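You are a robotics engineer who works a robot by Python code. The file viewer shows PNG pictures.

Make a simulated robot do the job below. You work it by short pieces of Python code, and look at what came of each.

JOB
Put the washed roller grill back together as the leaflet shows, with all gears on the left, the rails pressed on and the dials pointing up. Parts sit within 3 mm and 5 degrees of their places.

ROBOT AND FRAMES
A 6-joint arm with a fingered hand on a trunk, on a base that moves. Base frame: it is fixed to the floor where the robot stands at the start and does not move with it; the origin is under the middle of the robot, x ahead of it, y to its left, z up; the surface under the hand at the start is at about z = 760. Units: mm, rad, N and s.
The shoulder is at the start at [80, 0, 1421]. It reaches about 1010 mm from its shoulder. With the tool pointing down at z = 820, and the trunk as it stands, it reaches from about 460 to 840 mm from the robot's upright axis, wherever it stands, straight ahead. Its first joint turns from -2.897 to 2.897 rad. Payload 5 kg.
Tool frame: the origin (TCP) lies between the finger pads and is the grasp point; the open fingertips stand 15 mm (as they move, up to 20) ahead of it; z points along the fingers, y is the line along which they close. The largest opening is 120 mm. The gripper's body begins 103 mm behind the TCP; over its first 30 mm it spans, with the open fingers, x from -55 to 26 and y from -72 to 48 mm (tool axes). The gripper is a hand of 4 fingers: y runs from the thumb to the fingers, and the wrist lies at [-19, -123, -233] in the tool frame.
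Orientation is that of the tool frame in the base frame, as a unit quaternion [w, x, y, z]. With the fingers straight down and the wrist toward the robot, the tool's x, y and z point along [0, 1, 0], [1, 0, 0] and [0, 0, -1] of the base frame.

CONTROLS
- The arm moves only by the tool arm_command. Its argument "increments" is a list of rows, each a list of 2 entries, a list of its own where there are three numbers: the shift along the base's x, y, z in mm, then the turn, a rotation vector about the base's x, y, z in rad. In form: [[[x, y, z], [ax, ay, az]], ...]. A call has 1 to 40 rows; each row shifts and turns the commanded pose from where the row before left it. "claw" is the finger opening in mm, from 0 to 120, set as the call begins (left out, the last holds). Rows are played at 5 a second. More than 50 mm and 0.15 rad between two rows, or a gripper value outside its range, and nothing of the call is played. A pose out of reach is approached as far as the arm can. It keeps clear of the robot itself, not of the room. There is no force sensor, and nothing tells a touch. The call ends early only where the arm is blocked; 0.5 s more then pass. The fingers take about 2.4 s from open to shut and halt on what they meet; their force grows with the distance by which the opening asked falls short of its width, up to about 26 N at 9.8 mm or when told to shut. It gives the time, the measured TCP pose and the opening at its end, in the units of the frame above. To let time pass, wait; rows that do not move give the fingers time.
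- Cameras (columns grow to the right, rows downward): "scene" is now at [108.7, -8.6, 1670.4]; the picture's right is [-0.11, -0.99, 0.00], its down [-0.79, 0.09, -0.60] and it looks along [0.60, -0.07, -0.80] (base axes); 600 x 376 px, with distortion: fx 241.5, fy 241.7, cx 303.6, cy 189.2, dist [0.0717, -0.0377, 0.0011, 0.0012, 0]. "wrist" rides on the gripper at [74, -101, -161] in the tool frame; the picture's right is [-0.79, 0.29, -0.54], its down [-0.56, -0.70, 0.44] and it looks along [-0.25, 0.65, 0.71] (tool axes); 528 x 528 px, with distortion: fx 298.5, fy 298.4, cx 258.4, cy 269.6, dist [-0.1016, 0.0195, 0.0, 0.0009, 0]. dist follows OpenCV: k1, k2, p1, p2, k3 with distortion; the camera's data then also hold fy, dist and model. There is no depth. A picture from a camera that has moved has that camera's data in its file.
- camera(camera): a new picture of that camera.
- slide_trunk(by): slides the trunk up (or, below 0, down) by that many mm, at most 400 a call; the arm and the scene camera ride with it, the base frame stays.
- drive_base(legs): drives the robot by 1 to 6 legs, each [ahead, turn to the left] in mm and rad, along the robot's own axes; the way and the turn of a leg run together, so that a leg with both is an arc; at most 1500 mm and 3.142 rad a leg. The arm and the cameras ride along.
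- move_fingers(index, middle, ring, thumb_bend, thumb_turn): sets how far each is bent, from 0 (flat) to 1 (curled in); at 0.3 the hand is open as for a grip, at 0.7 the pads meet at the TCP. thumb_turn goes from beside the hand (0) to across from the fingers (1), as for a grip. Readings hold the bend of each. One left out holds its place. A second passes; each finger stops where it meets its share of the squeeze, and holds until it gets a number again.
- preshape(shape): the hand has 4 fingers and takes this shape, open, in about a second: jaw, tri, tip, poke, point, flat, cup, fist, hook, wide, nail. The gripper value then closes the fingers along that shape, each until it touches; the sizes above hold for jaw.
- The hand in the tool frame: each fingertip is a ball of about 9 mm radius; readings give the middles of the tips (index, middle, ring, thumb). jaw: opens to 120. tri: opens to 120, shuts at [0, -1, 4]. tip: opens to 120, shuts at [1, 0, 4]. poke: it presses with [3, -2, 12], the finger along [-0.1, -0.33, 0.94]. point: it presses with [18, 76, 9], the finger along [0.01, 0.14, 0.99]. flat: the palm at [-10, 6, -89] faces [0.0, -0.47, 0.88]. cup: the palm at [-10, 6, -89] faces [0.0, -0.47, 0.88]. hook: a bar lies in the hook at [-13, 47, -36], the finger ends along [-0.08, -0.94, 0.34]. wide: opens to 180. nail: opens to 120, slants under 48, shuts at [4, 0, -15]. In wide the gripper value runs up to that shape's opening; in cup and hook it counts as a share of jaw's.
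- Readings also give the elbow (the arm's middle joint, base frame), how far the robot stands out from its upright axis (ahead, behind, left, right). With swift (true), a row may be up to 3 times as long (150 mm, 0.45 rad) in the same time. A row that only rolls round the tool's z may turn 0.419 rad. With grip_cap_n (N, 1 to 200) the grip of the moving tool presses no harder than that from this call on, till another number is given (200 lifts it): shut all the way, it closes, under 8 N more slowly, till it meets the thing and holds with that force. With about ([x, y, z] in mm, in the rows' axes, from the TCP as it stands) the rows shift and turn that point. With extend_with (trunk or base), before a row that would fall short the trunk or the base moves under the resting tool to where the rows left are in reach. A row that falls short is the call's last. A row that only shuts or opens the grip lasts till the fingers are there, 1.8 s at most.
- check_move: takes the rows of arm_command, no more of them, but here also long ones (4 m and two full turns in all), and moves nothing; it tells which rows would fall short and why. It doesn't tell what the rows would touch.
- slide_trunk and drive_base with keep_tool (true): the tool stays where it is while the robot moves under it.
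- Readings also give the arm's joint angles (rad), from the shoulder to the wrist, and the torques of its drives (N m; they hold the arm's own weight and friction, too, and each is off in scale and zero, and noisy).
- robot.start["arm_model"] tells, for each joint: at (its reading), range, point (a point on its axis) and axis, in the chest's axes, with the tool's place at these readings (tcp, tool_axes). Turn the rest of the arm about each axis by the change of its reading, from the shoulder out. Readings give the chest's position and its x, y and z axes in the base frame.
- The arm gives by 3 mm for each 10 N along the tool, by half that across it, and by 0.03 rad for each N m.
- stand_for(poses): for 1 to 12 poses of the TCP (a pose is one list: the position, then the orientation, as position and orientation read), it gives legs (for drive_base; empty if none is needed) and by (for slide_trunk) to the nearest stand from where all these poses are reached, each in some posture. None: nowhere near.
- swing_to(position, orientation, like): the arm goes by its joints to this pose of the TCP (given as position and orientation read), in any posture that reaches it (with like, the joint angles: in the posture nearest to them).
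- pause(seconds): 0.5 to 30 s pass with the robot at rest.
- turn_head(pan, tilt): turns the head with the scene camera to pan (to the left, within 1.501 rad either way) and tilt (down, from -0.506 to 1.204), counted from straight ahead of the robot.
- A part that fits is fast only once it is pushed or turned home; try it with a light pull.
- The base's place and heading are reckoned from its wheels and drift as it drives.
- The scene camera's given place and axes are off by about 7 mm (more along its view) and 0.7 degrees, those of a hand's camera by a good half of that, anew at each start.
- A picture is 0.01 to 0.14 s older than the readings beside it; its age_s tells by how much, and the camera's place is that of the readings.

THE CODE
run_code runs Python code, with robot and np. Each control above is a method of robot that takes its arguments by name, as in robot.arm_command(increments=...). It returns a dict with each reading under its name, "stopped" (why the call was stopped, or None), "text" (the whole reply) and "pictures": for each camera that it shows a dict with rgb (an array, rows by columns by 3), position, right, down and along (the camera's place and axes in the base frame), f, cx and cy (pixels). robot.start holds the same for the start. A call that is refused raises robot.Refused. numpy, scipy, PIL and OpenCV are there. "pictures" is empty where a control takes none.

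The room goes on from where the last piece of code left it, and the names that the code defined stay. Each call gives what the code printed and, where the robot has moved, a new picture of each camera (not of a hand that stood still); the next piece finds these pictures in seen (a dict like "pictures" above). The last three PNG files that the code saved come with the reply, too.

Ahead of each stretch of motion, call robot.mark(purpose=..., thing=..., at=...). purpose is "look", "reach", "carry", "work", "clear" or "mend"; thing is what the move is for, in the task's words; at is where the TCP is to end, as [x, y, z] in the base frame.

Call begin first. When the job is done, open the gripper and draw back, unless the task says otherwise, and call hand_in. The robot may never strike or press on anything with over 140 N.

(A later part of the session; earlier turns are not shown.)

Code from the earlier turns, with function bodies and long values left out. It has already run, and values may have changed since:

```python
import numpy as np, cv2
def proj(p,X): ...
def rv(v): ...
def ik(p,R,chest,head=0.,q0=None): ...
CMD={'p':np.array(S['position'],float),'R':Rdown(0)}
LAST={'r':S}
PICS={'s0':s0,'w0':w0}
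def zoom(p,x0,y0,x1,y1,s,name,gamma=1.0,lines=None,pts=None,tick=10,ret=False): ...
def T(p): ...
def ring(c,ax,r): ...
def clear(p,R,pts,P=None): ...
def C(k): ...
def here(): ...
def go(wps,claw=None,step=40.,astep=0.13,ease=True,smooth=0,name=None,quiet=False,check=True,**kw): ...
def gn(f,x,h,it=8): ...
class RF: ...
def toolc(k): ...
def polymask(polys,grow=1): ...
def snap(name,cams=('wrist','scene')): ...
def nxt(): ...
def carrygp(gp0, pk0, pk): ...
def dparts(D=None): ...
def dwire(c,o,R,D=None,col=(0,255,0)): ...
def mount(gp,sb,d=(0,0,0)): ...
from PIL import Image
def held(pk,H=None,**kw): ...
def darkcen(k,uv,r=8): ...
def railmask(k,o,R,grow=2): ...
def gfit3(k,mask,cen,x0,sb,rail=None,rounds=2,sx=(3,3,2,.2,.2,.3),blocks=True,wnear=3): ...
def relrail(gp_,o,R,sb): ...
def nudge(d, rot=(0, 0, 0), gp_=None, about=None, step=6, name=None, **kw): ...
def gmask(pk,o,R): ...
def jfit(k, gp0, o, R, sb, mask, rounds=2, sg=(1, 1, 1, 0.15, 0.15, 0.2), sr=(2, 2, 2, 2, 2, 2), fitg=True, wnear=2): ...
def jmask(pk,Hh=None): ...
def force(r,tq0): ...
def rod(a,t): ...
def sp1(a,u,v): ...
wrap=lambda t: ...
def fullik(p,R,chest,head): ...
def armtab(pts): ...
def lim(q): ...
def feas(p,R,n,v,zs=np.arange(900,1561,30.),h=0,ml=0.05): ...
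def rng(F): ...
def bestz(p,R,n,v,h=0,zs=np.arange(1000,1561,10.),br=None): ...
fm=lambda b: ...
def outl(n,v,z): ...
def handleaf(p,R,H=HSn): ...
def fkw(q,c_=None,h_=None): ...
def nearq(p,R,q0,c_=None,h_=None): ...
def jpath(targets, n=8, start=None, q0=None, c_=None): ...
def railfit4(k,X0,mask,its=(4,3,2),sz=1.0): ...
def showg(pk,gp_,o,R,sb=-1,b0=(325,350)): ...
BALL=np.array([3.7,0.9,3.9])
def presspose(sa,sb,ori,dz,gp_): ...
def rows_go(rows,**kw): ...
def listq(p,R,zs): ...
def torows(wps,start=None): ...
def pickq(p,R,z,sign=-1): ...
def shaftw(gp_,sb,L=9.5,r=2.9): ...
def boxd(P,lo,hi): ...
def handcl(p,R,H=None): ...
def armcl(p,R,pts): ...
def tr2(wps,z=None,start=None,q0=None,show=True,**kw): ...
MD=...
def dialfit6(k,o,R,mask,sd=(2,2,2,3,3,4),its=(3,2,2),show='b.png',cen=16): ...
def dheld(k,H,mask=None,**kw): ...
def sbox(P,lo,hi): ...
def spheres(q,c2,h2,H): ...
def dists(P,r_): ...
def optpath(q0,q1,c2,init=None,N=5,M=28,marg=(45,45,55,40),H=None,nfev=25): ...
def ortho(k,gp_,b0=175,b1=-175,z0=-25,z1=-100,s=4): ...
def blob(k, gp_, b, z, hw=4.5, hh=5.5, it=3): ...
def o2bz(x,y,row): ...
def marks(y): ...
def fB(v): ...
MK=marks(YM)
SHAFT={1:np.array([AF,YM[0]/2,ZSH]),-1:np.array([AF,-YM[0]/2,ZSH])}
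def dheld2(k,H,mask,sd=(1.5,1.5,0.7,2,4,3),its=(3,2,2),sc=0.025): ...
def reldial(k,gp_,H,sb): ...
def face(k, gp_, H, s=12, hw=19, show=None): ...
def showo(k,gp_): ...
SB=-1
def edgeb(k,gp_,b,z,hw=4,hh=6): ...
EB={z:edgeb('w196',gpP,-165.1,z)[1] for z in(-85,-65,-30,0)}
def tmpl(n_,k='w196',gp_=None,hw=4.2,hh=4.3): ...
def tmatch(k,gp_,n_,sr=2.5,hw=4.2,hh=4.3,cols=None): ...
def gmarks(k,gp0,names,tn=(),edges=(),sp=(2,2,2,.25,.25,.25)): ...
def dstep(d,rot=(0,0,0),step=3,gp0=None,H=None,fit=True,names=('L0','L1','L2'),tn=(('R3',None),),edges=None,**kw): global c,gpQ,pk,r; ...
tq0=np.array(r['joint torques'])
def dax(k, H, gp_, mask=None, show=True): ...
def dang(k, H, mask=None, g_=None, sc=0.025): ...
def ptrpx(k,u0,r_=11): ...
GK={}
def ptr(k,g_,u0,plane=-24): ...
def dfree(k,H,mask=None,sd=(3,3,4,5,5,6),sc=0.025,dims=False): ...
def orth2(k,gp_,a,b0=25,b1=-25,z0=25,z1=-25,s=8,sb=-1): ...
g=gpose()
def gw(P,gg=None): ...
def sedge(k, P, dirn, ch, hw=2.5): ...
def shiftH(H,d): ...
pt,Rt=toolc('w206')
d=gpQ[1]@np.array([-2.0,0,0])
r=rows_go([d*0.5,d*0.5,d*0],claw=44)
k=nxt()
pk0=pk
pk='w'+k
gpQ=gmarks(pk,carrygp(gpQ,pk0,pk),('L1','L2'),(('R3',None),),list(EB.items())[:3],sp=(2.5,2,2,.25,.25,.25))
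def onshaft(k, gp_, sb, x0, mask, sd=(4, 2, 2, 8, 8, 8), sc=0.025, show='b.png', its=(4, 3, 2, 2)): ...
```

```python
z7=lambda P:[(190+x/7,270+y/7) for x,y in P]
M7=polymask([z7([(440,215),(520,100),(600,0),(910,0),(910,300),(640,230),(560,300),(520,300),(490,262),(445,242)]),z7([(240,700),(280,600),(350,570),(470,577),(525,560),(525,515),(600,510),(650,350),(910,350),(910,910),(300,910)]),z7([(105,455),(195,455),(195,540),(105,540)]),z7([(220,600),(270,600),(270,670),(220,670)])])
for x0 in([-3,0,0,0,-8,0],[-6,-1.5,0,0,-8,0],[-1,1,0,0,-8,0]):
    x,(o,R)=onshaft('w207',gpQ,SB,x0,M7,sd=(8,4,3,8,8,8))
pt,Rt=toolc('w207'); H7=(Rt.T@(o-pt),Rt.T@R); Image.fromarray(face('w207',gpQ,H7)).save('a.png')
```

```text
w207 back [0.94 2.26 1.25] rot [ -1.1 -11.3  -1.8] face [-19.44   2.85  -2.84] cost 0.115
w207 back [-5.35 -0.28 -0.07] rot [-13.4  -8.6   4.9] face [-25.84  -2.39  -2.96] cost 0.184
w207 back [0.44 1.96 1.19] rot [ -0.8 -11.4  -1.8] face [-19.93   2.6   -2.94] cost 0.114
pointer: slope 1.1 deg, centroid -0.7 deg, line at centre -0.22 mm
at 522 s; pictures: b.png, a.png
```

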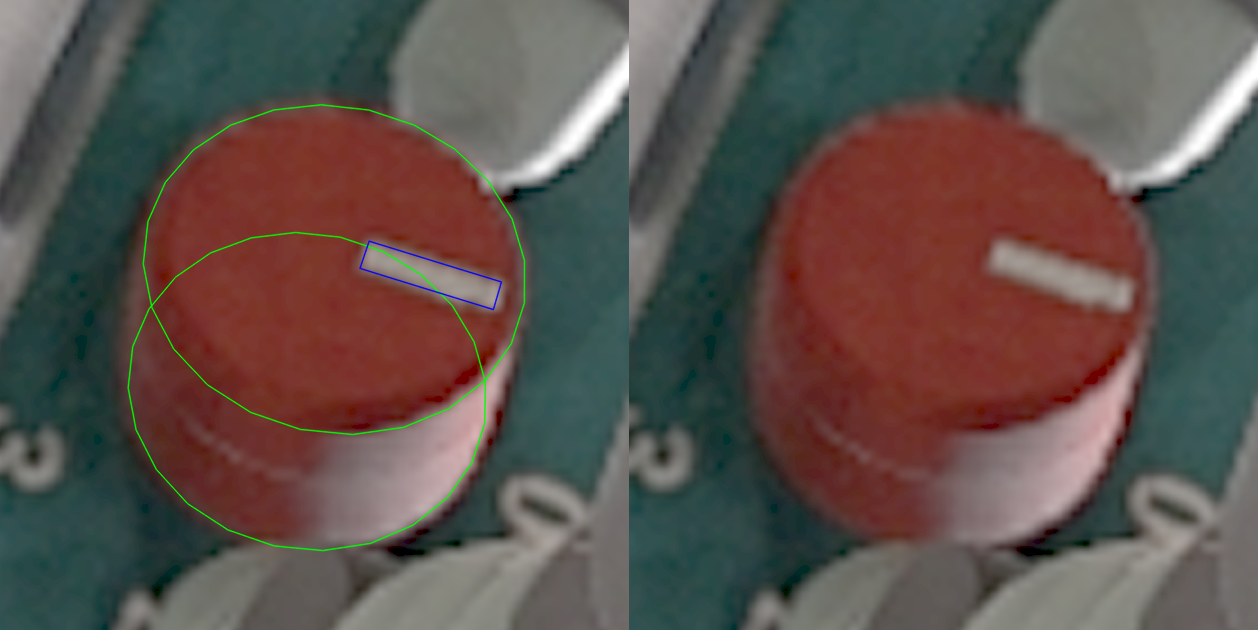

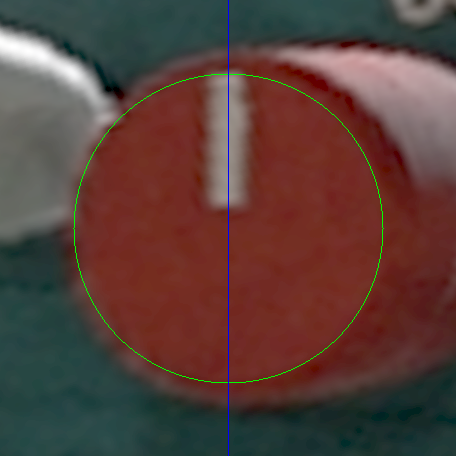

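```python
for k in('w183','w184','w185'):
    pt,Rt=toolc(k); print(k,'push dir in tool',(Rt.T@[0,0,-1]).round(2))
c_,h_=here(); pt,Rt=toolc(pk)
def tgt(k,gp_,sb,ball,rot=(0,0,0),B=None):
    # commanded pose that brings the tool point B to `ball` (grill axes, from the shaft's foot)
    B=BALL if B is None else np.array(B,float); pt,Rt=toolc(k); p0,R0=PICS[k]['cmd']; dR=rv(gp_[1]@np.radians(rot)); want=gp_[0]+gp_[1]@(SHAFT[sb]+ball)
    return p0+(want-dR@Rt@B-pt),dR@R0
for rz in(0,6,10,14):
    p,R=tgt(pk,gpQ,SB,(-42,-0.5,-1),(0,0,rz)); q,e,pts=ik(p,R,c_,h_,np.array(LAST['r']['joint angles'])); p2,R2=tgt(pk,gpQ,SB,(-18,-0.5,-1),(0,0,rz)); q2,e2,pts2=ik(p2,R2,c_,h_,q)
    print(rz,T(p).round(1),q.round(2),round(e,2),q2.round(2),clear(p2,R2,pts2).round(0),'cam',T(p2+R2@[74,-101,-161]).round(0),'push in tool',(R.T@gpQ[1][:,0]).round(2))
```

```text
w183 push dir in tool [-0.22 -0.17  0.96]
w184 push dir in tool [-0.21 -0.17  0.96]
w185 push dir in tool [-0.22 -0.18  0.96]
0 [551.3 -59.9 793.7] [ 1.36  0.03  0.    0.74  1.14 -1.7   2.42] 0.0 [ 1.27  0.05  0.    0.71  1.2  -1.65  2.44] [400. 331. 157. 123. 120. 111.] cam [ 401. -161.  761.] push in tool [-0.25 -0.01  0.97]
6 [551.4 -60.2 793.7] [ 1.33  0.11  0.    0.63  1.07 -1.74  2.38] 0.0 [ 1.25  0.14  0.    0.59  1.14 -1.69  2.39] [375. 307. 138. 105. 104.  90.] cam [ 413. -179.  761.] push in tool [-0.25 -0.11  0.96]
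10 [551.5 -60.4 793.7] [ 1.31  0.17  0.    0.54  1.03 -1.75  2.33] 0.0 [ 1.23  0.21  0.    0.48  1.09 -1.7   2.34] [355. 290. 125.  93.  93.  76.] cam [ 422. -190.  761.] push in tool [-0.25 -0.18  0.95]
14 [551.6 -60.6 793.7] [ 1.28  0.25  0.    0.4   0.98 -1.75  2.27] 0.0 [ 1.21  0.34  0.    0.24  1.03 -1.67  2.23] [327. 267. 113.  82.  81.  62.] cam [ 431. -201.  761.] push in tool [-0.24 -0.25  0.94]
at 522 s; pictures: none, as the robot has not moved
```

```python
p,R=tgt(pk,gpQ,SB,(-43,-0.5,-1),(0,0,8))
robot.mark(purpose='reach',thing='dial 1',at=p.round(1).tolist())
r=go([(CMD['p']+gpQ[1]@[-14,0,0],CMD['R']),(p,R)],step=12,smooth=1)
r=robot.preshape(shape='poke'); LAST['r']=r; print(r['fingertips'])
def relook(names=('L1','L2'),tn=(('R3',None),),edges=None):
    global pk,gpQ
    k=nxt(); snap(k); pk0=pk; pk='w'+k; gpQ=gmarks(pk,carrygp(gpQ,pk0,pk),names,tn,list(EB.items())[:3] if edges is None else edges,sp=(2.5,2,2,.25,.25,.25)); GK[pk]=gpQ
    pt,Rt=toolc(pk); print('ball',(gpQ[1].T@(pt+Rt@BALL-gpQ[0])-SHAFT[SB]).round(2),'tips',np.round(PICS[pk]['rd']['fingertips'],1)[[0,3]].tolist())
relook()
Image.fromarray(np.hstack([orth2(k,GK[k],a,s=7) for k,a in[('w207',-2),('w207',-22),(pk,-2),(pk,-22)]])).save('a.png')
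```

```text
t 523.4 pos [ 518.4 -192.8  795.6] err [-1.07 -0.96  1.94] aerr deg [ 0.23 -0.22 -0.1 ] w 45.7 stop None
  q [1.33, 0.134, 0.0, 0.6, 1.049, -1.763, 2.361] tq [0.22, 8.92, -0.19, 4.07, 1.09, -1.68, 0.25] chest [195.9, 15.4, 1546.4] elbow [278.5, -98.2, 1146.8]
[[-0.3, 23.6, 8.3], [-11.8, -4.7, -52.6], [-33.6, -8.7, -58.6], [43.2, 45.8, -33.4]]
R3 [2.   0.8  0.05] grill dx [-13.11  -7.19   0.13   0.22   1.65  -2.54] res [ 17.8   5.  -15.2  -7.2  -4.2   7.8  -1.5  -9.8  -2.4] sd [0.71 0.35 0.1 ]
ball [-30.17   5.42  -1.83] tips [[-0.3, 23.6, 8.3], [43.2, 45.8, -33.4]]
at 525 s; pictures: scene, wrist, a.png
```

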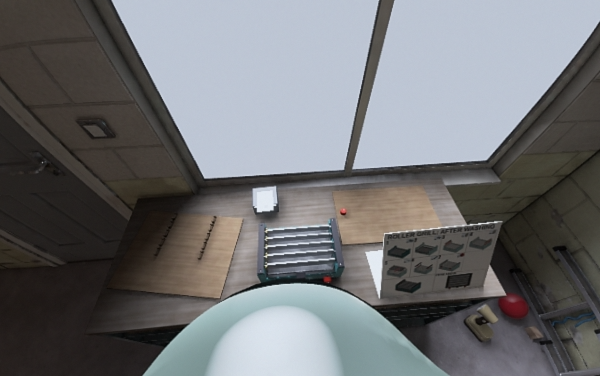

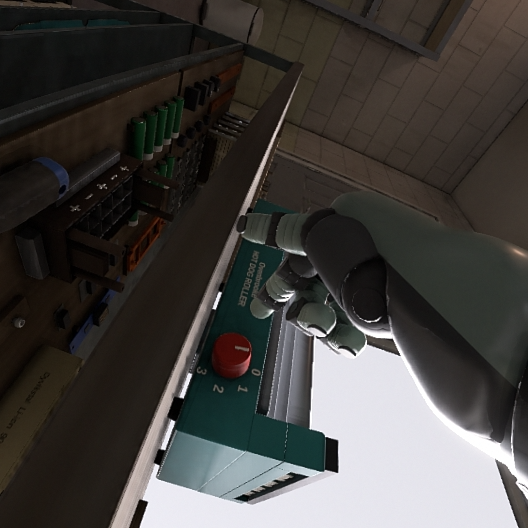

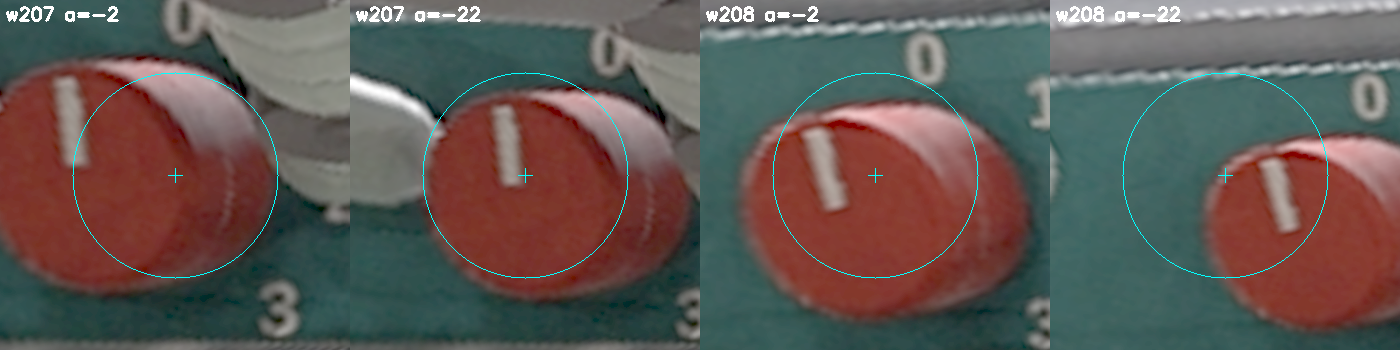

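```python
gpQ=carrygp(GK['w207'],'w207','w208'); GK['w208']=gpQ
relook(names=('R0','R1','R2','R3'),tn=())
rd=PICS[pk]['rd']; print({k_:rd[k_] for k_ in rd if k_ not in('text','pictures')})
Image.fromarray(cv2.resize((255*(C(pk)['rgb']/255.)**0.6).astype(np.uint8),None,fx=2,fy=2,interpolation=cv2.INTER_CUBIC)).save('a.png')
```

```text
grill dx [8.31 5.38 5.14 6.27 6.7  3.11] res [ 20.7   8.7  32.6 -24.2 -14.5  55.3 -55.2 -11.  -32.  -36.    6.8] sd [0.51 0.27 0.11]
ball [-50.26  -4.53 -11.62] tips [[-0.3, 23.6, 8.3], [43.2, 45.8, -33.4]]
{'stopped': None, 'time': 525.0, 'position': [514.1, -186.7, 799.7], 'orientation': [0.6, 0.066, 0.798, 0.0], 'width': 0.1, 'shape': 'poke', 'bend': [0.53, 0.91, 0.91, 0.0, 0.14], 'fingertips': [[-0.3, 23.6, 8.3], [-11.8, -4.7, -52.6], [-33.6, -8.7, -58.6], [43.2, 45.8, -33.4]], 'joint angles': [1.332, 0.117, 0.0, 0.646, 1.049, -1.792, 2.468], 'joint torques': [1.75, 13.07, -0.16, 5.47, -1.01, 6.03, -1.55], 'elbow': [279.4, -85.2, 1145.1], 'trunk travel left (down, up)': [-826.0, 14.0], 'robot x, y, heading': [197.9, 13.7, -0.205], 'stands out': [369.0, 296.0, 338.0, 350.0], 'chest position': [194.5, 17.7, 1545.8], 'chest axes': [[0.9792, -0.203, 0.0018], [0.203, 0.9792, -0.0015], [-0.0014, 0.0018, 1.0]], 'head pan, tilt': [-0.11, 0.925]}
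at 525 s; pictures: a.png
```

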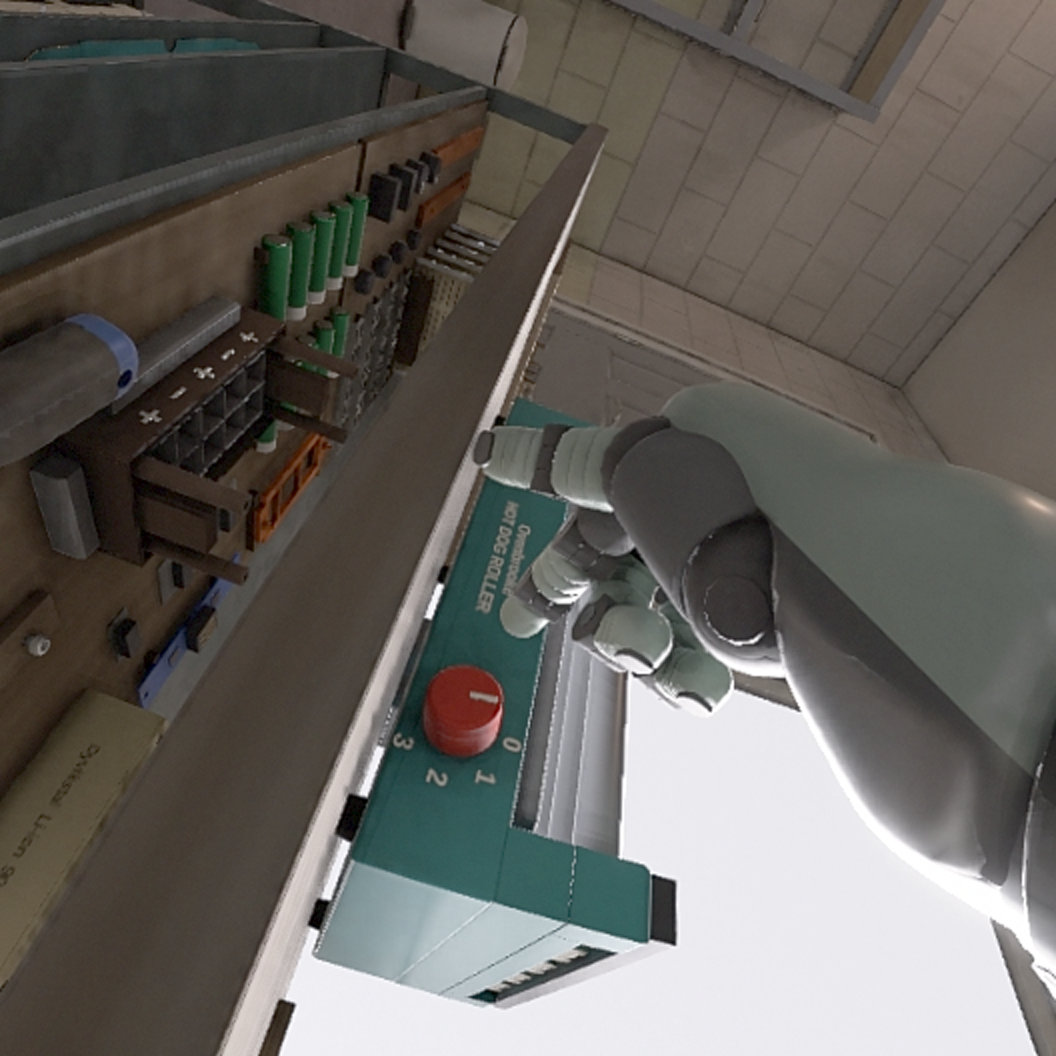

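```python
print('force',force(PICS[pk]['rd'],tq0))
gpQ=GK['w207']; p_press=(CMD['p'].copy(),CMD['R'].copy())
robot.mark(purpose='mend',thing='dial 1',at=(CMD['p']+gpQ[1]@[-4,0,32]).round(1).tolist())
r=go([(CMD['p']+gpQ[1]@[-4,0,32],CMD['R'])],step=14)
print(r['fingertips'],r['bend'],r['shape'],force(r,tq0))
```

```text
force [-7.7 11.9 26.6]
t 526.1 pos [ 514.4 -192.4  826.1] err [-1.03 -1.57  0.46] aerr deg [ 0.33 -0.06 -0.03] w 0.1 stop None
  q [1.34, 0.016, 0.0, 0.901, 1.077, -1.857, 2.522] tq [0.44, 7.7, -0.04, 5.23, 1.37, -1.46, 0.33] chest [196.7, 15.0, 1545.4] elbow [276.3, -47.8, 1139.9]
[[6.9, -16.7, -4.0], [-11.9, -4.2, -56.7], [-32.8, -7.8, -65.8], [21.0, 16.1, -49.5]] [0.75, 0.93, 0.95, 1.0, 0.83] poke [-0.6  0.3  0.4]
at 526 s; pictures: scene, wrist
```

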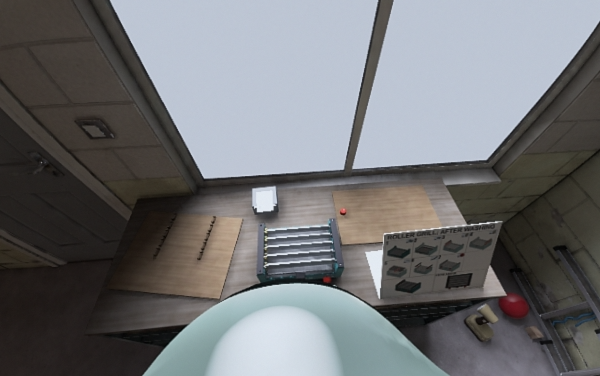

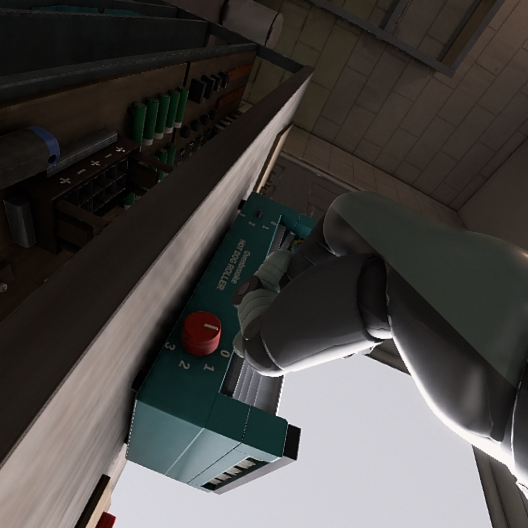

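```python
pk='w207'; gpQ=GK['w207']; k=nxt(); snap(k); gp1=carrygp(gpQ,'w207','w'+k); pk='w'+k
rd=PICS[pk]['rd']; print(rd['time'],rd['fingertips'],rd['bend'])
Image.fromarray(showo(pk,gp1)).save('a.png')
```

```text
526.1 [[6.9, -16.7, -4.0], [-11.9, -4.2, -56.7], [-32.8, -7.8, -65.8], [21.0, 16.1, -49.5]] [0.75, 0.93, 0.95, 1.0, 0.83]
at 526 s; pictures: a.png
```

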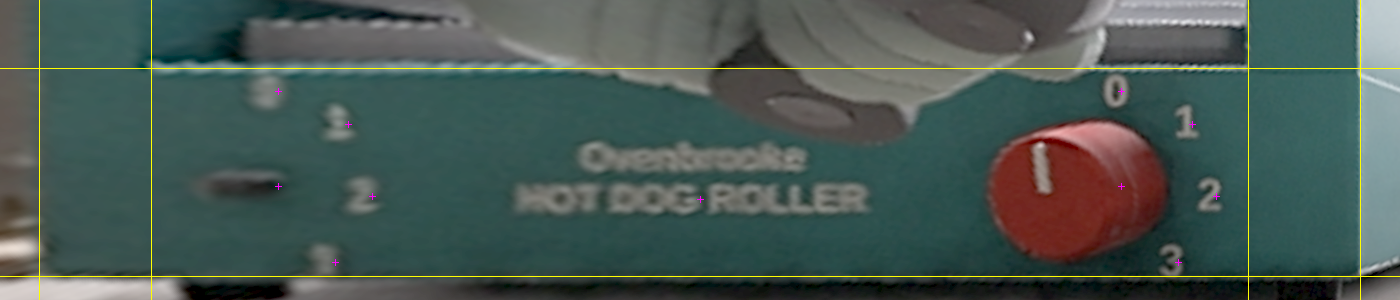

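```python
gpQ=gmarks(pk,gp1,('L0','L1','L2','L3','R0','R1','R2','R3'),(),list(EB.items())[:3],sp=(2.5,2,2,.25,.25,.25)); GK[pk]=gpQ
print('vs gpose',(g[1].T@(gpQ[0]+gpQ[1]@SHAFT[-1]-g[0]-g[1]@SHAFT[-1])).round(2))
pt,Rt=toolc(pk); print('ball',(gpQ[1].T@(pt+Rt@BALL-gpQ[0])-SHAFT[SB]).round(2))
c=C(pk); ALL=np.ones((528,528),bool); Mk=ALL.copy()
for n_ in('R0','R1','R2','R3'):
    u=proj(c,(gpQ[0]+gpQ[1]@MK[n_])[None])[0]; yy,xx=np.mgrid[:528,:528]; Mk&=np.hypot(xx-u[0],yy-u[1])>6
x,(o,R)=onshaft(pk,gpQ,SB,[-3,0,0.7,0,-11,0],Mk,sd=(4,2,3,8,8,8))
Image.fromarray(face(pk,gpQ,(Rt.T@(o-pt),Rt.T@R))).save('a.png')
```

```text
grill dx [-4.03 -0.66  0.71 -0.4   0.56 -0.43] res [-9.2 -5.2 -3.2 -2.9 -3.8 -3.8 18.5 11.4 -4.3 -4.1  4.3  1.7  1.3  1.5 -2.4 -1.   2.   1.1  0.8] sd [0.47 0.25 0.05]
vs gpose [-2.91  1.42  2.21]
ball [-43.26  -0.36  29.86]
w210 back [4.16 4.87 0.7 ] rot [  1.5 -12.3  -1.2] face [-16.16   5.36  -3.73] cost 0.189
pointer: slope 0.5 deg, centroid 1.2 deg, line at centre 0.08 mm
at 526 s; pictures: b.png, a.png
```

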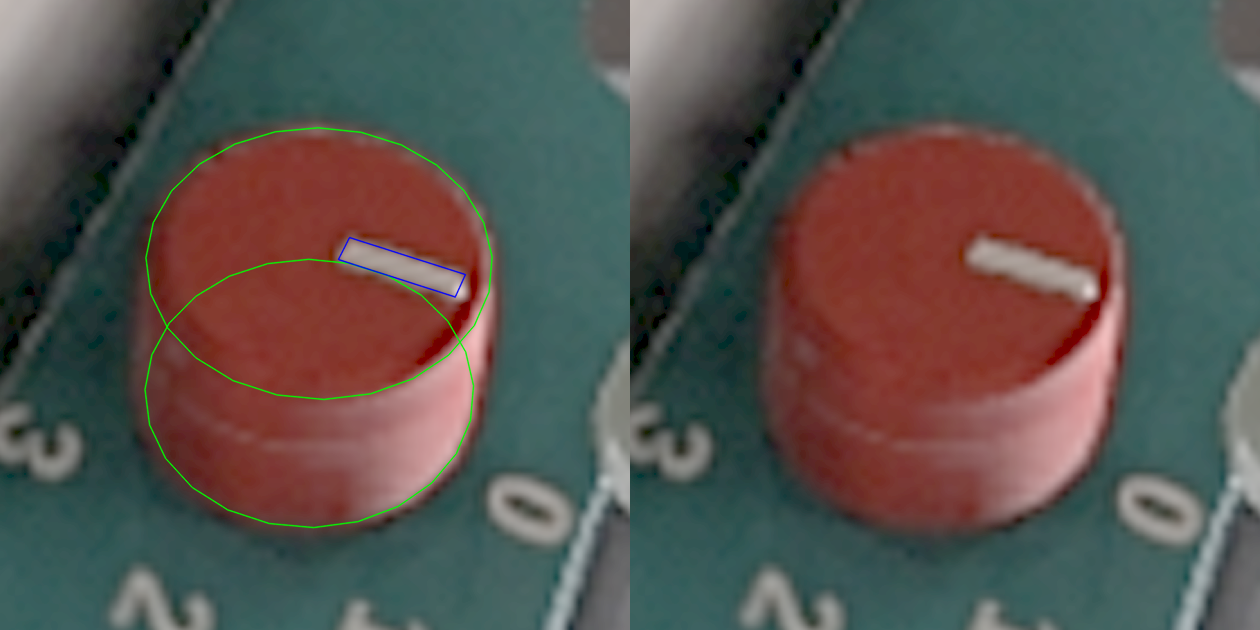

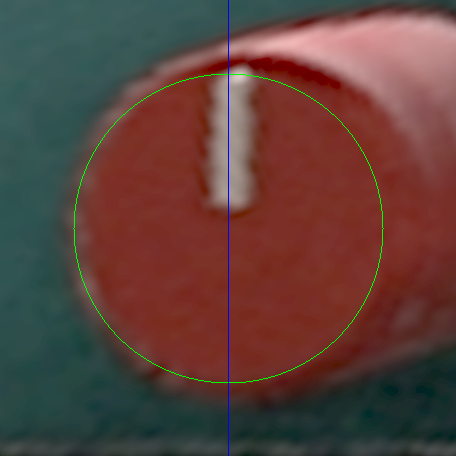

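```python
gpQ=gmarks(pk,gp1,('L1','L2','R0','R1','R2'),(('R3',None),),list(EB.items())[:3],sp=(2.5,2,2,.25,.25,.25)); GK[pk]=gpQ
print('vs gpose',(g[1].T@(gpQ[0]+gpQ[1]@SHAFT[-1]-g[0]-g[1]@SHAFT[-1])).round(2))
pt,Rt=toolc(pk); print('ball',(gpQ[1].T@(pt+Rt@BALL-gpQ[0])-SHAFT[SB]).round(2))
x,(o,R)=onshaft(pk,gpQ,SB,[-3,0,0.7,0,-11,0],Mk,sd=(4,0.15,3,8,8,8))
p,R=tgt(pk,gpQ,SB,(-39,-0.3,-1)); print(gpQ[1].T@(p-CMD['p']), gpQ[1].T@(p-p_press[0]))
```

```text
R3 [1.7  0.6  0.95] grill dx [-2.73  0.08  0.78 -0.12  0.17 -0.3 ] res [ 1.   0.5  0.4 -0.1 -4.9 -3.6  3.4  1.4  1.3  1.1 -0.8  0.3  0.6 -0.   0.1] sd [0.47 0.26 0.06]
vs gpose [-1.6   2.15  2.28]
ball [-44.36  -0.86  30.09]
w210 back [-2.28  0.18  0.16] rot [  3.3 -11.3  -2.5] face [-22.65   1.2   -3.9 ] cost 0.214
[  5.36   0.56 -31.09] [1.15 0.44 0.89]
at 526 s; pictures: b.png
```

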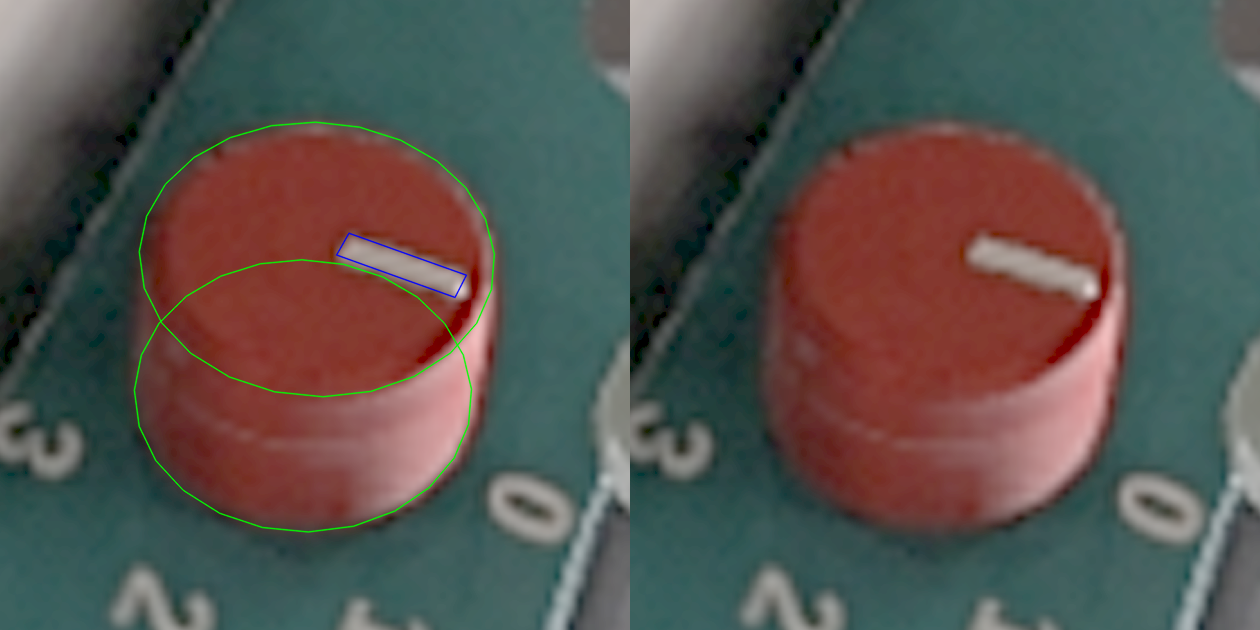

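```python
p,R=tgt(pk,gpQ,SB,(-39,-0.3,-3))
robot.mark(purpose='reach',thing='dial 1',at=p.round(1).tolist())
r=go([(p,R)],step=11); print(r['fingertips'],force(r,tq0)); tq1=np.array(r['joint torques'])
k=nxt(); snap(k); gp1=carrygp(gpQ,pk,'w'+k); pk='w'+k
Image.fromarray(showo(pk,gp1)).save('a.png')
```

```text
t 527.4 pos [ 520.3 -192.8  793.1] err [-0.4  -1.09  0.55] aerr deg [ 0.31 -0.38 -0.03] w 0.1 stop None
  q [1.323, 0.136, 0.0, 0.595, 1.054, -1.756, 2.36] tq [0.23, 8.82, -0.4, 3.49, 0.99, -1.73, 0.23] chest [196.5, 15.1, 1545.4] elbow [276.0, -92.3, 1147.3]
[[6.9, -16.7, -4.0], [-11.9, -4.2, -56.7], [-32.8, -7.8, -65.8], [21.0, 16.1, -49.5]] [ 0.4 -0.9  0.2]
at 527 s; pictures: scene, wrist, a.png
```

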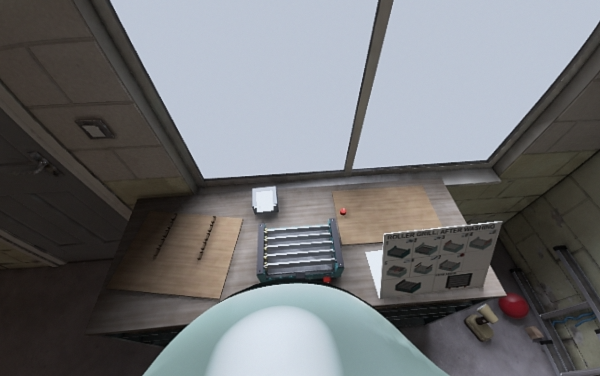

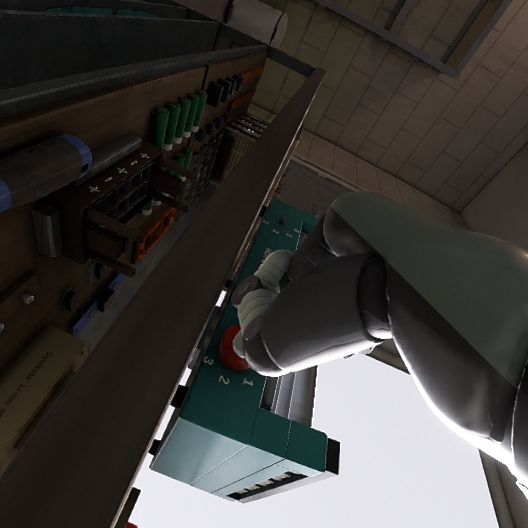

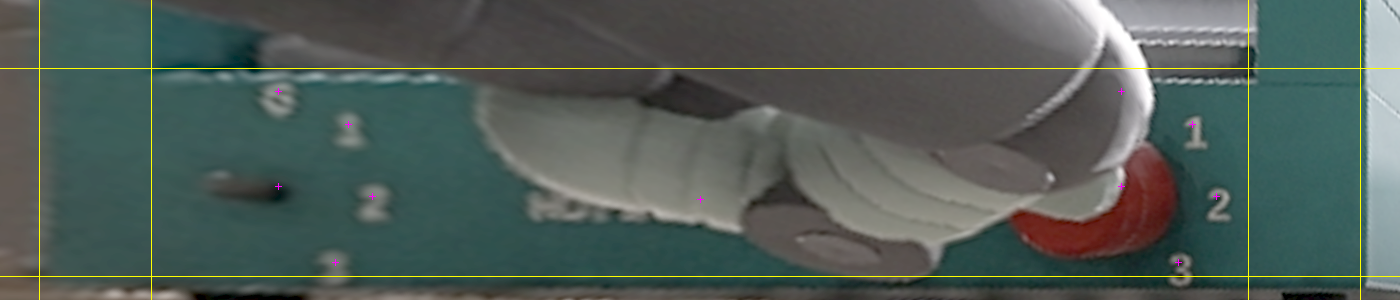

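```python
for k in('w182','w183','w184','w185','w208','w210',pk): print(k,PICS[k]['rd']['bend'],PICS[k]['rd']['fingertips'])
Image.fromarray(np.hstack([zoom(C(k),200,190,400,400,3.4,'',0.5,ret=True) for k in('w184',pk)])).save('a.png')
gpQ=gmarks(pk,gp1,('L1','L2','R1','R2'),(('R3',None),),list(EB.items())[:3],sp=(2.5,2,2,.25,.25,.25)); GK[pk]=gpQ
pt,Rt=toolc(pk); print('ball',(gpQ[1].T@(pt+Rt@BALL-gpQ[0])-SHAFT[SB]).round(2))
```

```text
w182 [0.65, 0.9, 0.92, 1.0, 0.93] [[2.7, 7.2, 5.6], [-11.6, -3.2, -50.7], [-32.5, -8.6, -58.6], [13.5, 0.1, -46.8]]
w183 [0.71, 0.93, 0.95, 1.0, 1.0] [[3.6, -0.3, 3.9], [-11.7, -3.9, -55.0], [-32.4, -8.2, -64.7], [7.7, -3.2, -49.5]]
w184 [0.71, 0.93, 0.95, 1.0, 1.0] [[4.2, 0.8, 4.1], [-11.7, -3.9, -55.0], [-32.4, -8.2, -64.7], [8.0, -4.3, -48.5]]
w185 [0.71, 0.93, 0.95, 1.0, 1.0] [[4.2, 0.8, 4.1], [-11.7, -3.9, -55.0], [-32.4, -8.2, -64.7], [8.0, -4.3, -48.5]]
w208 [0.53, 0.91, 0.91, 0.0, 0.14] [[-0.3, 23.6, 8.3], [-11.8, -4.7, -52.6], [-33.6, -8.7, -58.6], [43.2, 45.8, -33.4]]
w210 [0.75, 0.93, 0.95, 1.0, 0.83] [[6.9, -16.7, -4.0], [-11.9, -4.2, -56.7], [-32.8, -7.8, -65.8], [21.0, 16.1, -49.5]]
w211 [0.75, 0.93, 0.95, 1.0, 0.83] [[6.9, -16.7, -4.0], [-11.9, -4.2, -56.7], [-32.8, -7.8, -65.8], [21.0, 16.1, -49.5]]
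R3 [-0.6  -1.7   0.97] grill dx [-0.2  -0.85 -1.83  0.06  0.08  0.07] res [ 0.3  0.3 -0.2 -0.3  0.4  0.5  0.7 -0.1 -1.4  0.3 -0.1 -1.4  0.1] sd [0.53 0.28 0.09]
ball [-38.8    0.6   -1.22]
at 527 s; pictures: a.png
```

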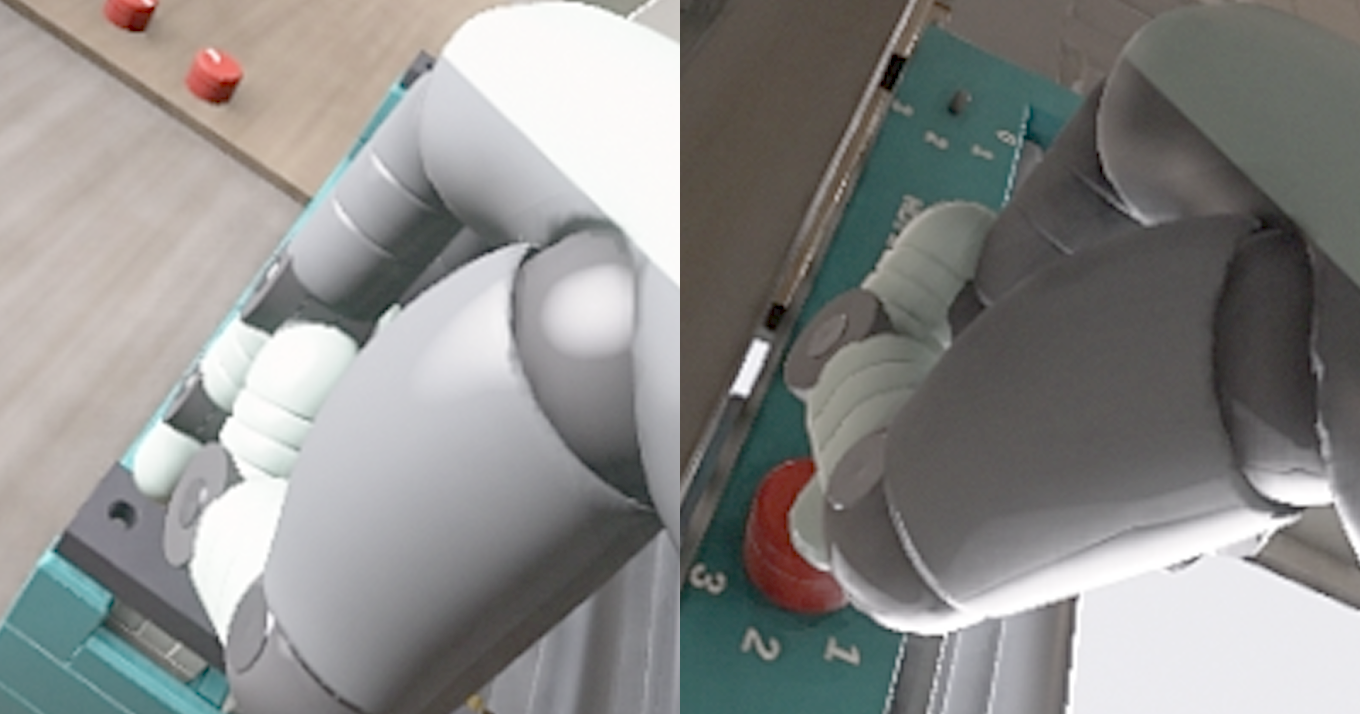

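```python
robot.mark(purpose='mend',thing='dial 1',at=(CMD['p']+gpQ[1]@[-5,0,3]).round(1).tolist())
r=nudge((-5,0,3),gp_=gpQ,step=6)
r=robot.move_fingers(index=0.45,thumb_bend=0.4,thumb_turn=1.0); LAST['r']=r; print(r['text'][:300]); print(r['fingertips'],r['bend'],r['shape'],force(r,tq1))
```

```text
t 528.0 pos [ 515.7 -190.2  795.9] err [-0.15  0.26  0.36] aerr deg [ 0.34 -0.14  0.13] w 0.1 stop None
  q [1.339, 0.119, 0.0, 0.634, 1.044, -1.775, 2.374] tq [0.46, 10.15, -0.33, 3.19, 1.21, -1.61, 0.14] chest [196.3, 15.5, 1545.4] elbow [276.6, -87.3, 1146.0]
time: 529.2
position: [516.0, -190.7, 795.9]
orientation: [0.614, 0.044, 0.787, -0.028]
width: 39.4
shape: fingers
bend: [0.77, 0.93, 0.95, 1.0, 0.84]
fingertips: [[6.9, -18.3, -5.9], [-11.9, -4.2, -56.7], [-32.8, -7.8, -65.8], [24.6, 20.9, -40.4]]
joint angles: [1.337, 0.119, 0.0, 0.632, 1.044, -1.
[[6.9, -18.3, -5.9], [-11.9, -4.2, -56.7], [-32.8, -7.8, -65.8], [24.6, 20.9, -40.4]] [0.77, 0.93, 0.95, 1.0, 0.84] fingers [ 0.4  0.4 -0.5]
at 529 s; pictures: scene, wrist
```

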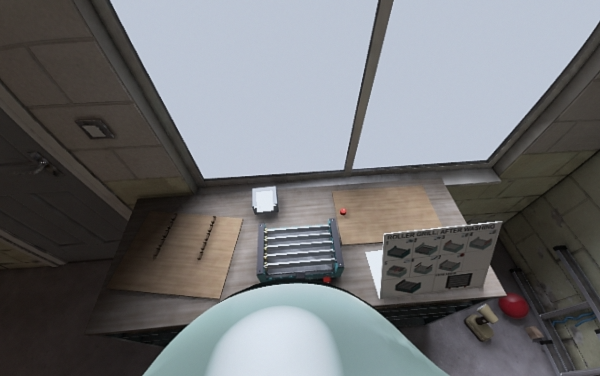

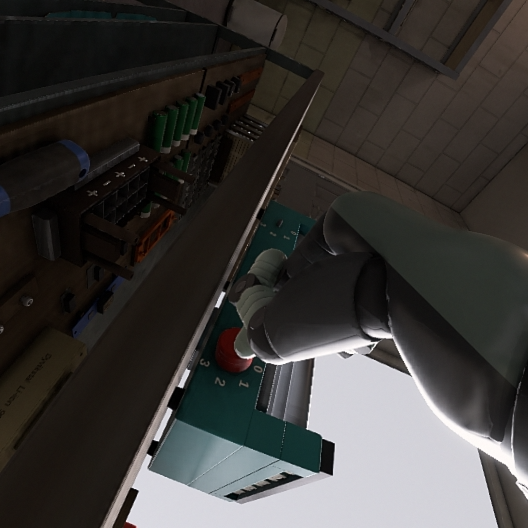

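```python
robot.mark(purpose='mend',thing='dial 1',at=(CMD['p']+gpQ[1]@[-4,0,44]).round(1).tolist())
r=nudge((-4,0,44),gp_=gpQ,step=20)
r=robot.preshape(shape='poke'); LAST['r']=r; print(r['time'],r['fingertips'],r['bend'],r['shape'],force(r,tq1))
```

```text
t 530.3 pos [ 510.2 -189.8  841.6] err [-1.71 -0.39  2.07] aerr deg [ 0.33 -0.06 -0.03] w 30.7 stop None
  q [1.353, -0.026, 0.0, 1.007, 1.086, -1.895, 2.576] tq [1.12, 7.63, 0.05, 4.73, 1.42, -1.51, 0.28] chest [196.5, 15.5, 1545.4] elbow [275.9, -31.3, 1138.4]
531.2 [[6.6, -20.5, -6.2], [-11.9, -4.2, -56.7], [-32.8, -7.8, -65.8], [20.6, 6.4, -39.4]] [0.76, 0.93, 0.95, 1.0, 0.87] poke [-0.1  1.2 -0.4]
at 531 s; pictures: scene, wrist
```

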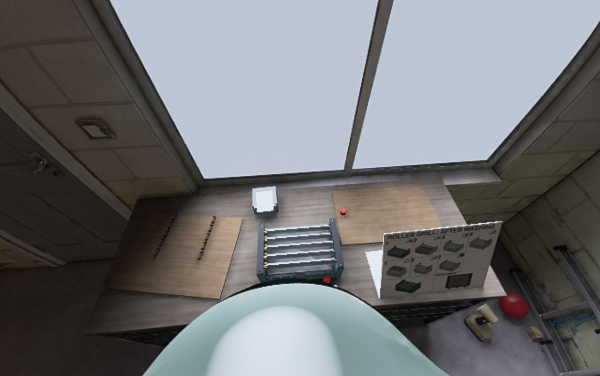

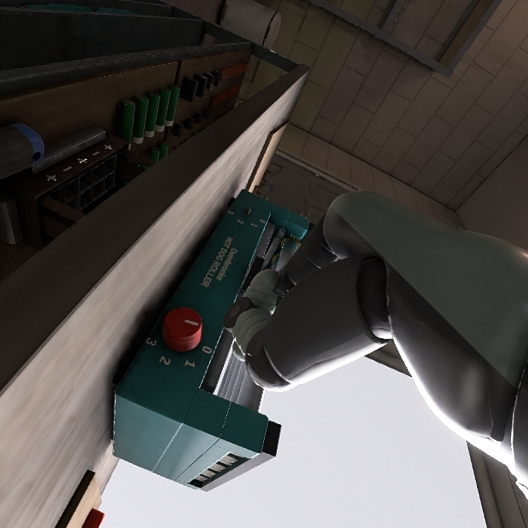

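```python
r=robot.move_fingers(index=0.3,thumb_turn=0.5); LAST['r']=r; print(r['time'],r['fingertips'],r['bend'],r['shape'],force(r,tq1))
```

```text
532.5 [[5.5, -8.6, -0.4], [-11.9, -4.2, -56.7], [-32.8, -7.8, -65.8], [28.9, -2.4, -48.4]] [0.74, 0.93, 0.95, 1.0, 0.72] fingers [ 0.   1.5 -0.4]
at 532 s; pictures: scene, wrist
```

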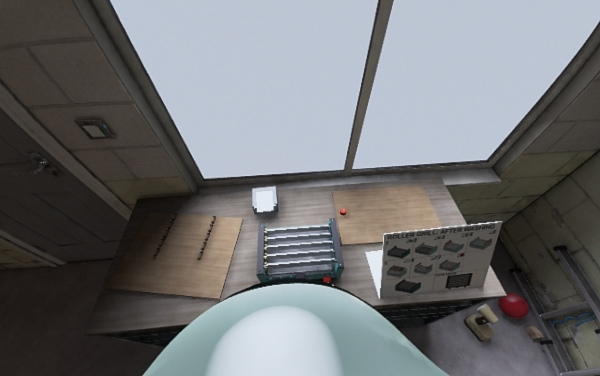

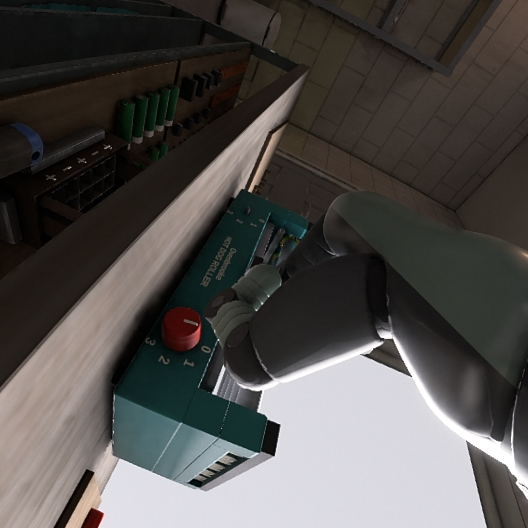

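```python
r=robot.pause(seconds=0.5); LAST['r']=r; print(r['time'],r['fingertips'],r['bend'],r['shape'],force(r,tq1))
```

```text
533.0 [[6.8, -2.3, 3.6], [-11.9, -4.2, -56.7], [-32.8, -7.8, -65.8], [31.9, -1.7, -50.3]] [0.71, 0.93, 0.95, 1.0, 0.67] fingers [ 0.4  1.7 -0.5]
at 533 s; pictures: scene, wrist
```

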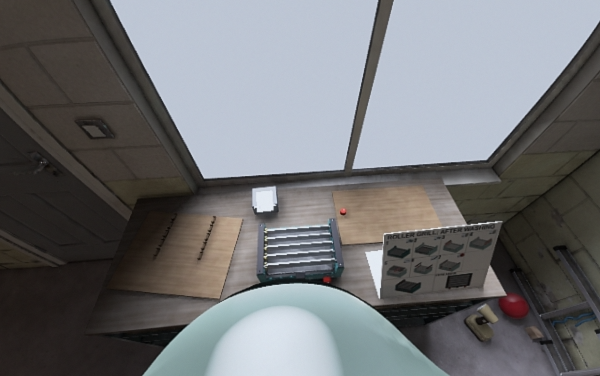

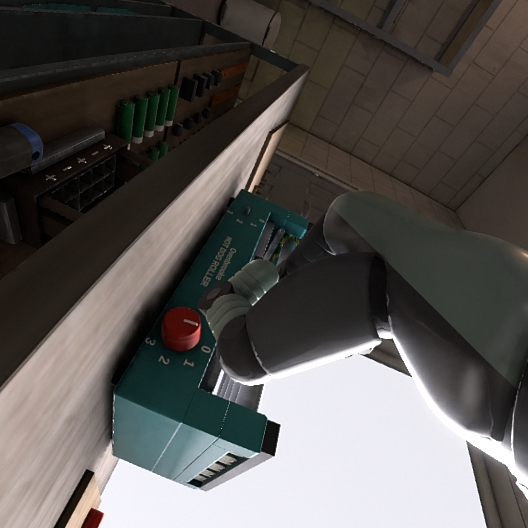

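```python
r=robot.preshape(shape='poke'); LAST['r']=r; print(r['time'],r['fingertips'],r['bend'],r['shape'],force(r,tq1))
```

```text
533.9 [[3.7, 0.1, 2.9], [-11.9, -4.2, -56.7], [-32.8, -7.8, -65.8], [8.9, -5.5, -48.1]] [0.71, 0.93, 0.95, 1.0, 0.99] poke [-0.   1.4 -0.6]
at 534 s; pictures: scene, wrist
```

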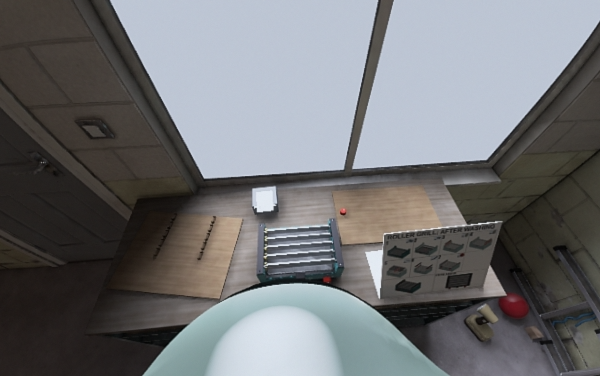

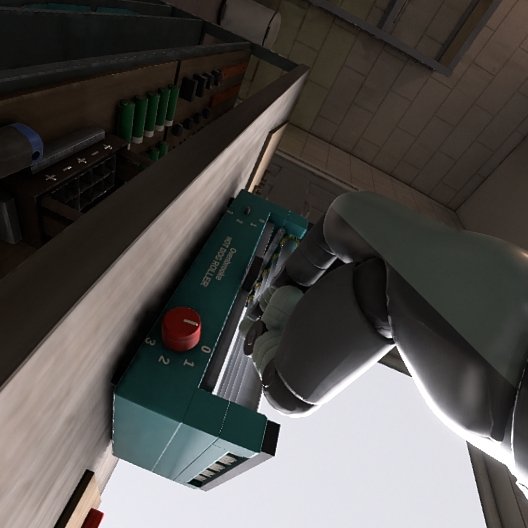

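```python
k211=pk
p,R=tgt(pk,gpQ,SB,(-37,-0.2,-2.8)); p1,_=tgt(pk,gpQ,SB,(-43,-0.2,4))
robot.mark(purpose='reach',thing='dial 1',at=p.round(1).tolist())
r=go([(p1,R),(p,R)],step=16,smooth=1); print(r['fingertips'],force(r,tq0)); tq1=np.array(r['joint torques'])
relook(names=('L1','L2','R2'))
Image.fromarray(showo(pk,gpQ)).save('a.png'); zoom(C(pk),190,290,300,400,8,'b.png',0.45)
```

```text
t 535.3 pos [ 521.1 -194.1  793.4] err [-1.14 -1.16  2.43] aerr deg [ 0.24 -0.38  0.06] w 0.0 stop None
  q [1.319, 0.148, 0.0, 0.571, 1.056, -1.749, 2.349] tq [0.36, 9.12, -0.14, 3.63, 0.98, -1.77, 0.28] chest [196.6, 14.9, 1545.4] elbow [277.0, -100.2, 1150.3]
[[3.7, 0.1, 2.9], [-11.9, -4.2, -56.7], [-32.8, -7.8, -65.8], [8.0, -5.0, -47.7]] [ 1.1 -0.7 -0.1]
R3 [ 0.5  -0.3   0.97] grill dx [ 0.42  0.62 -0.52  0.1   0.07  0.04] res [ 1.1  0.3 -0.9 -0.3  1.9  1.5 -2.4 -0.4 -0.9 -1.5  0.3] sd [0.65 0.34 0.1 ]
ball [-37.41  -0.8   -2.32] tips [[3.7, 0.1, 2.9], [8.0, -5.0, -47.7]]
at 535 s; pictures: scene, wrist, a.png, b.png
```

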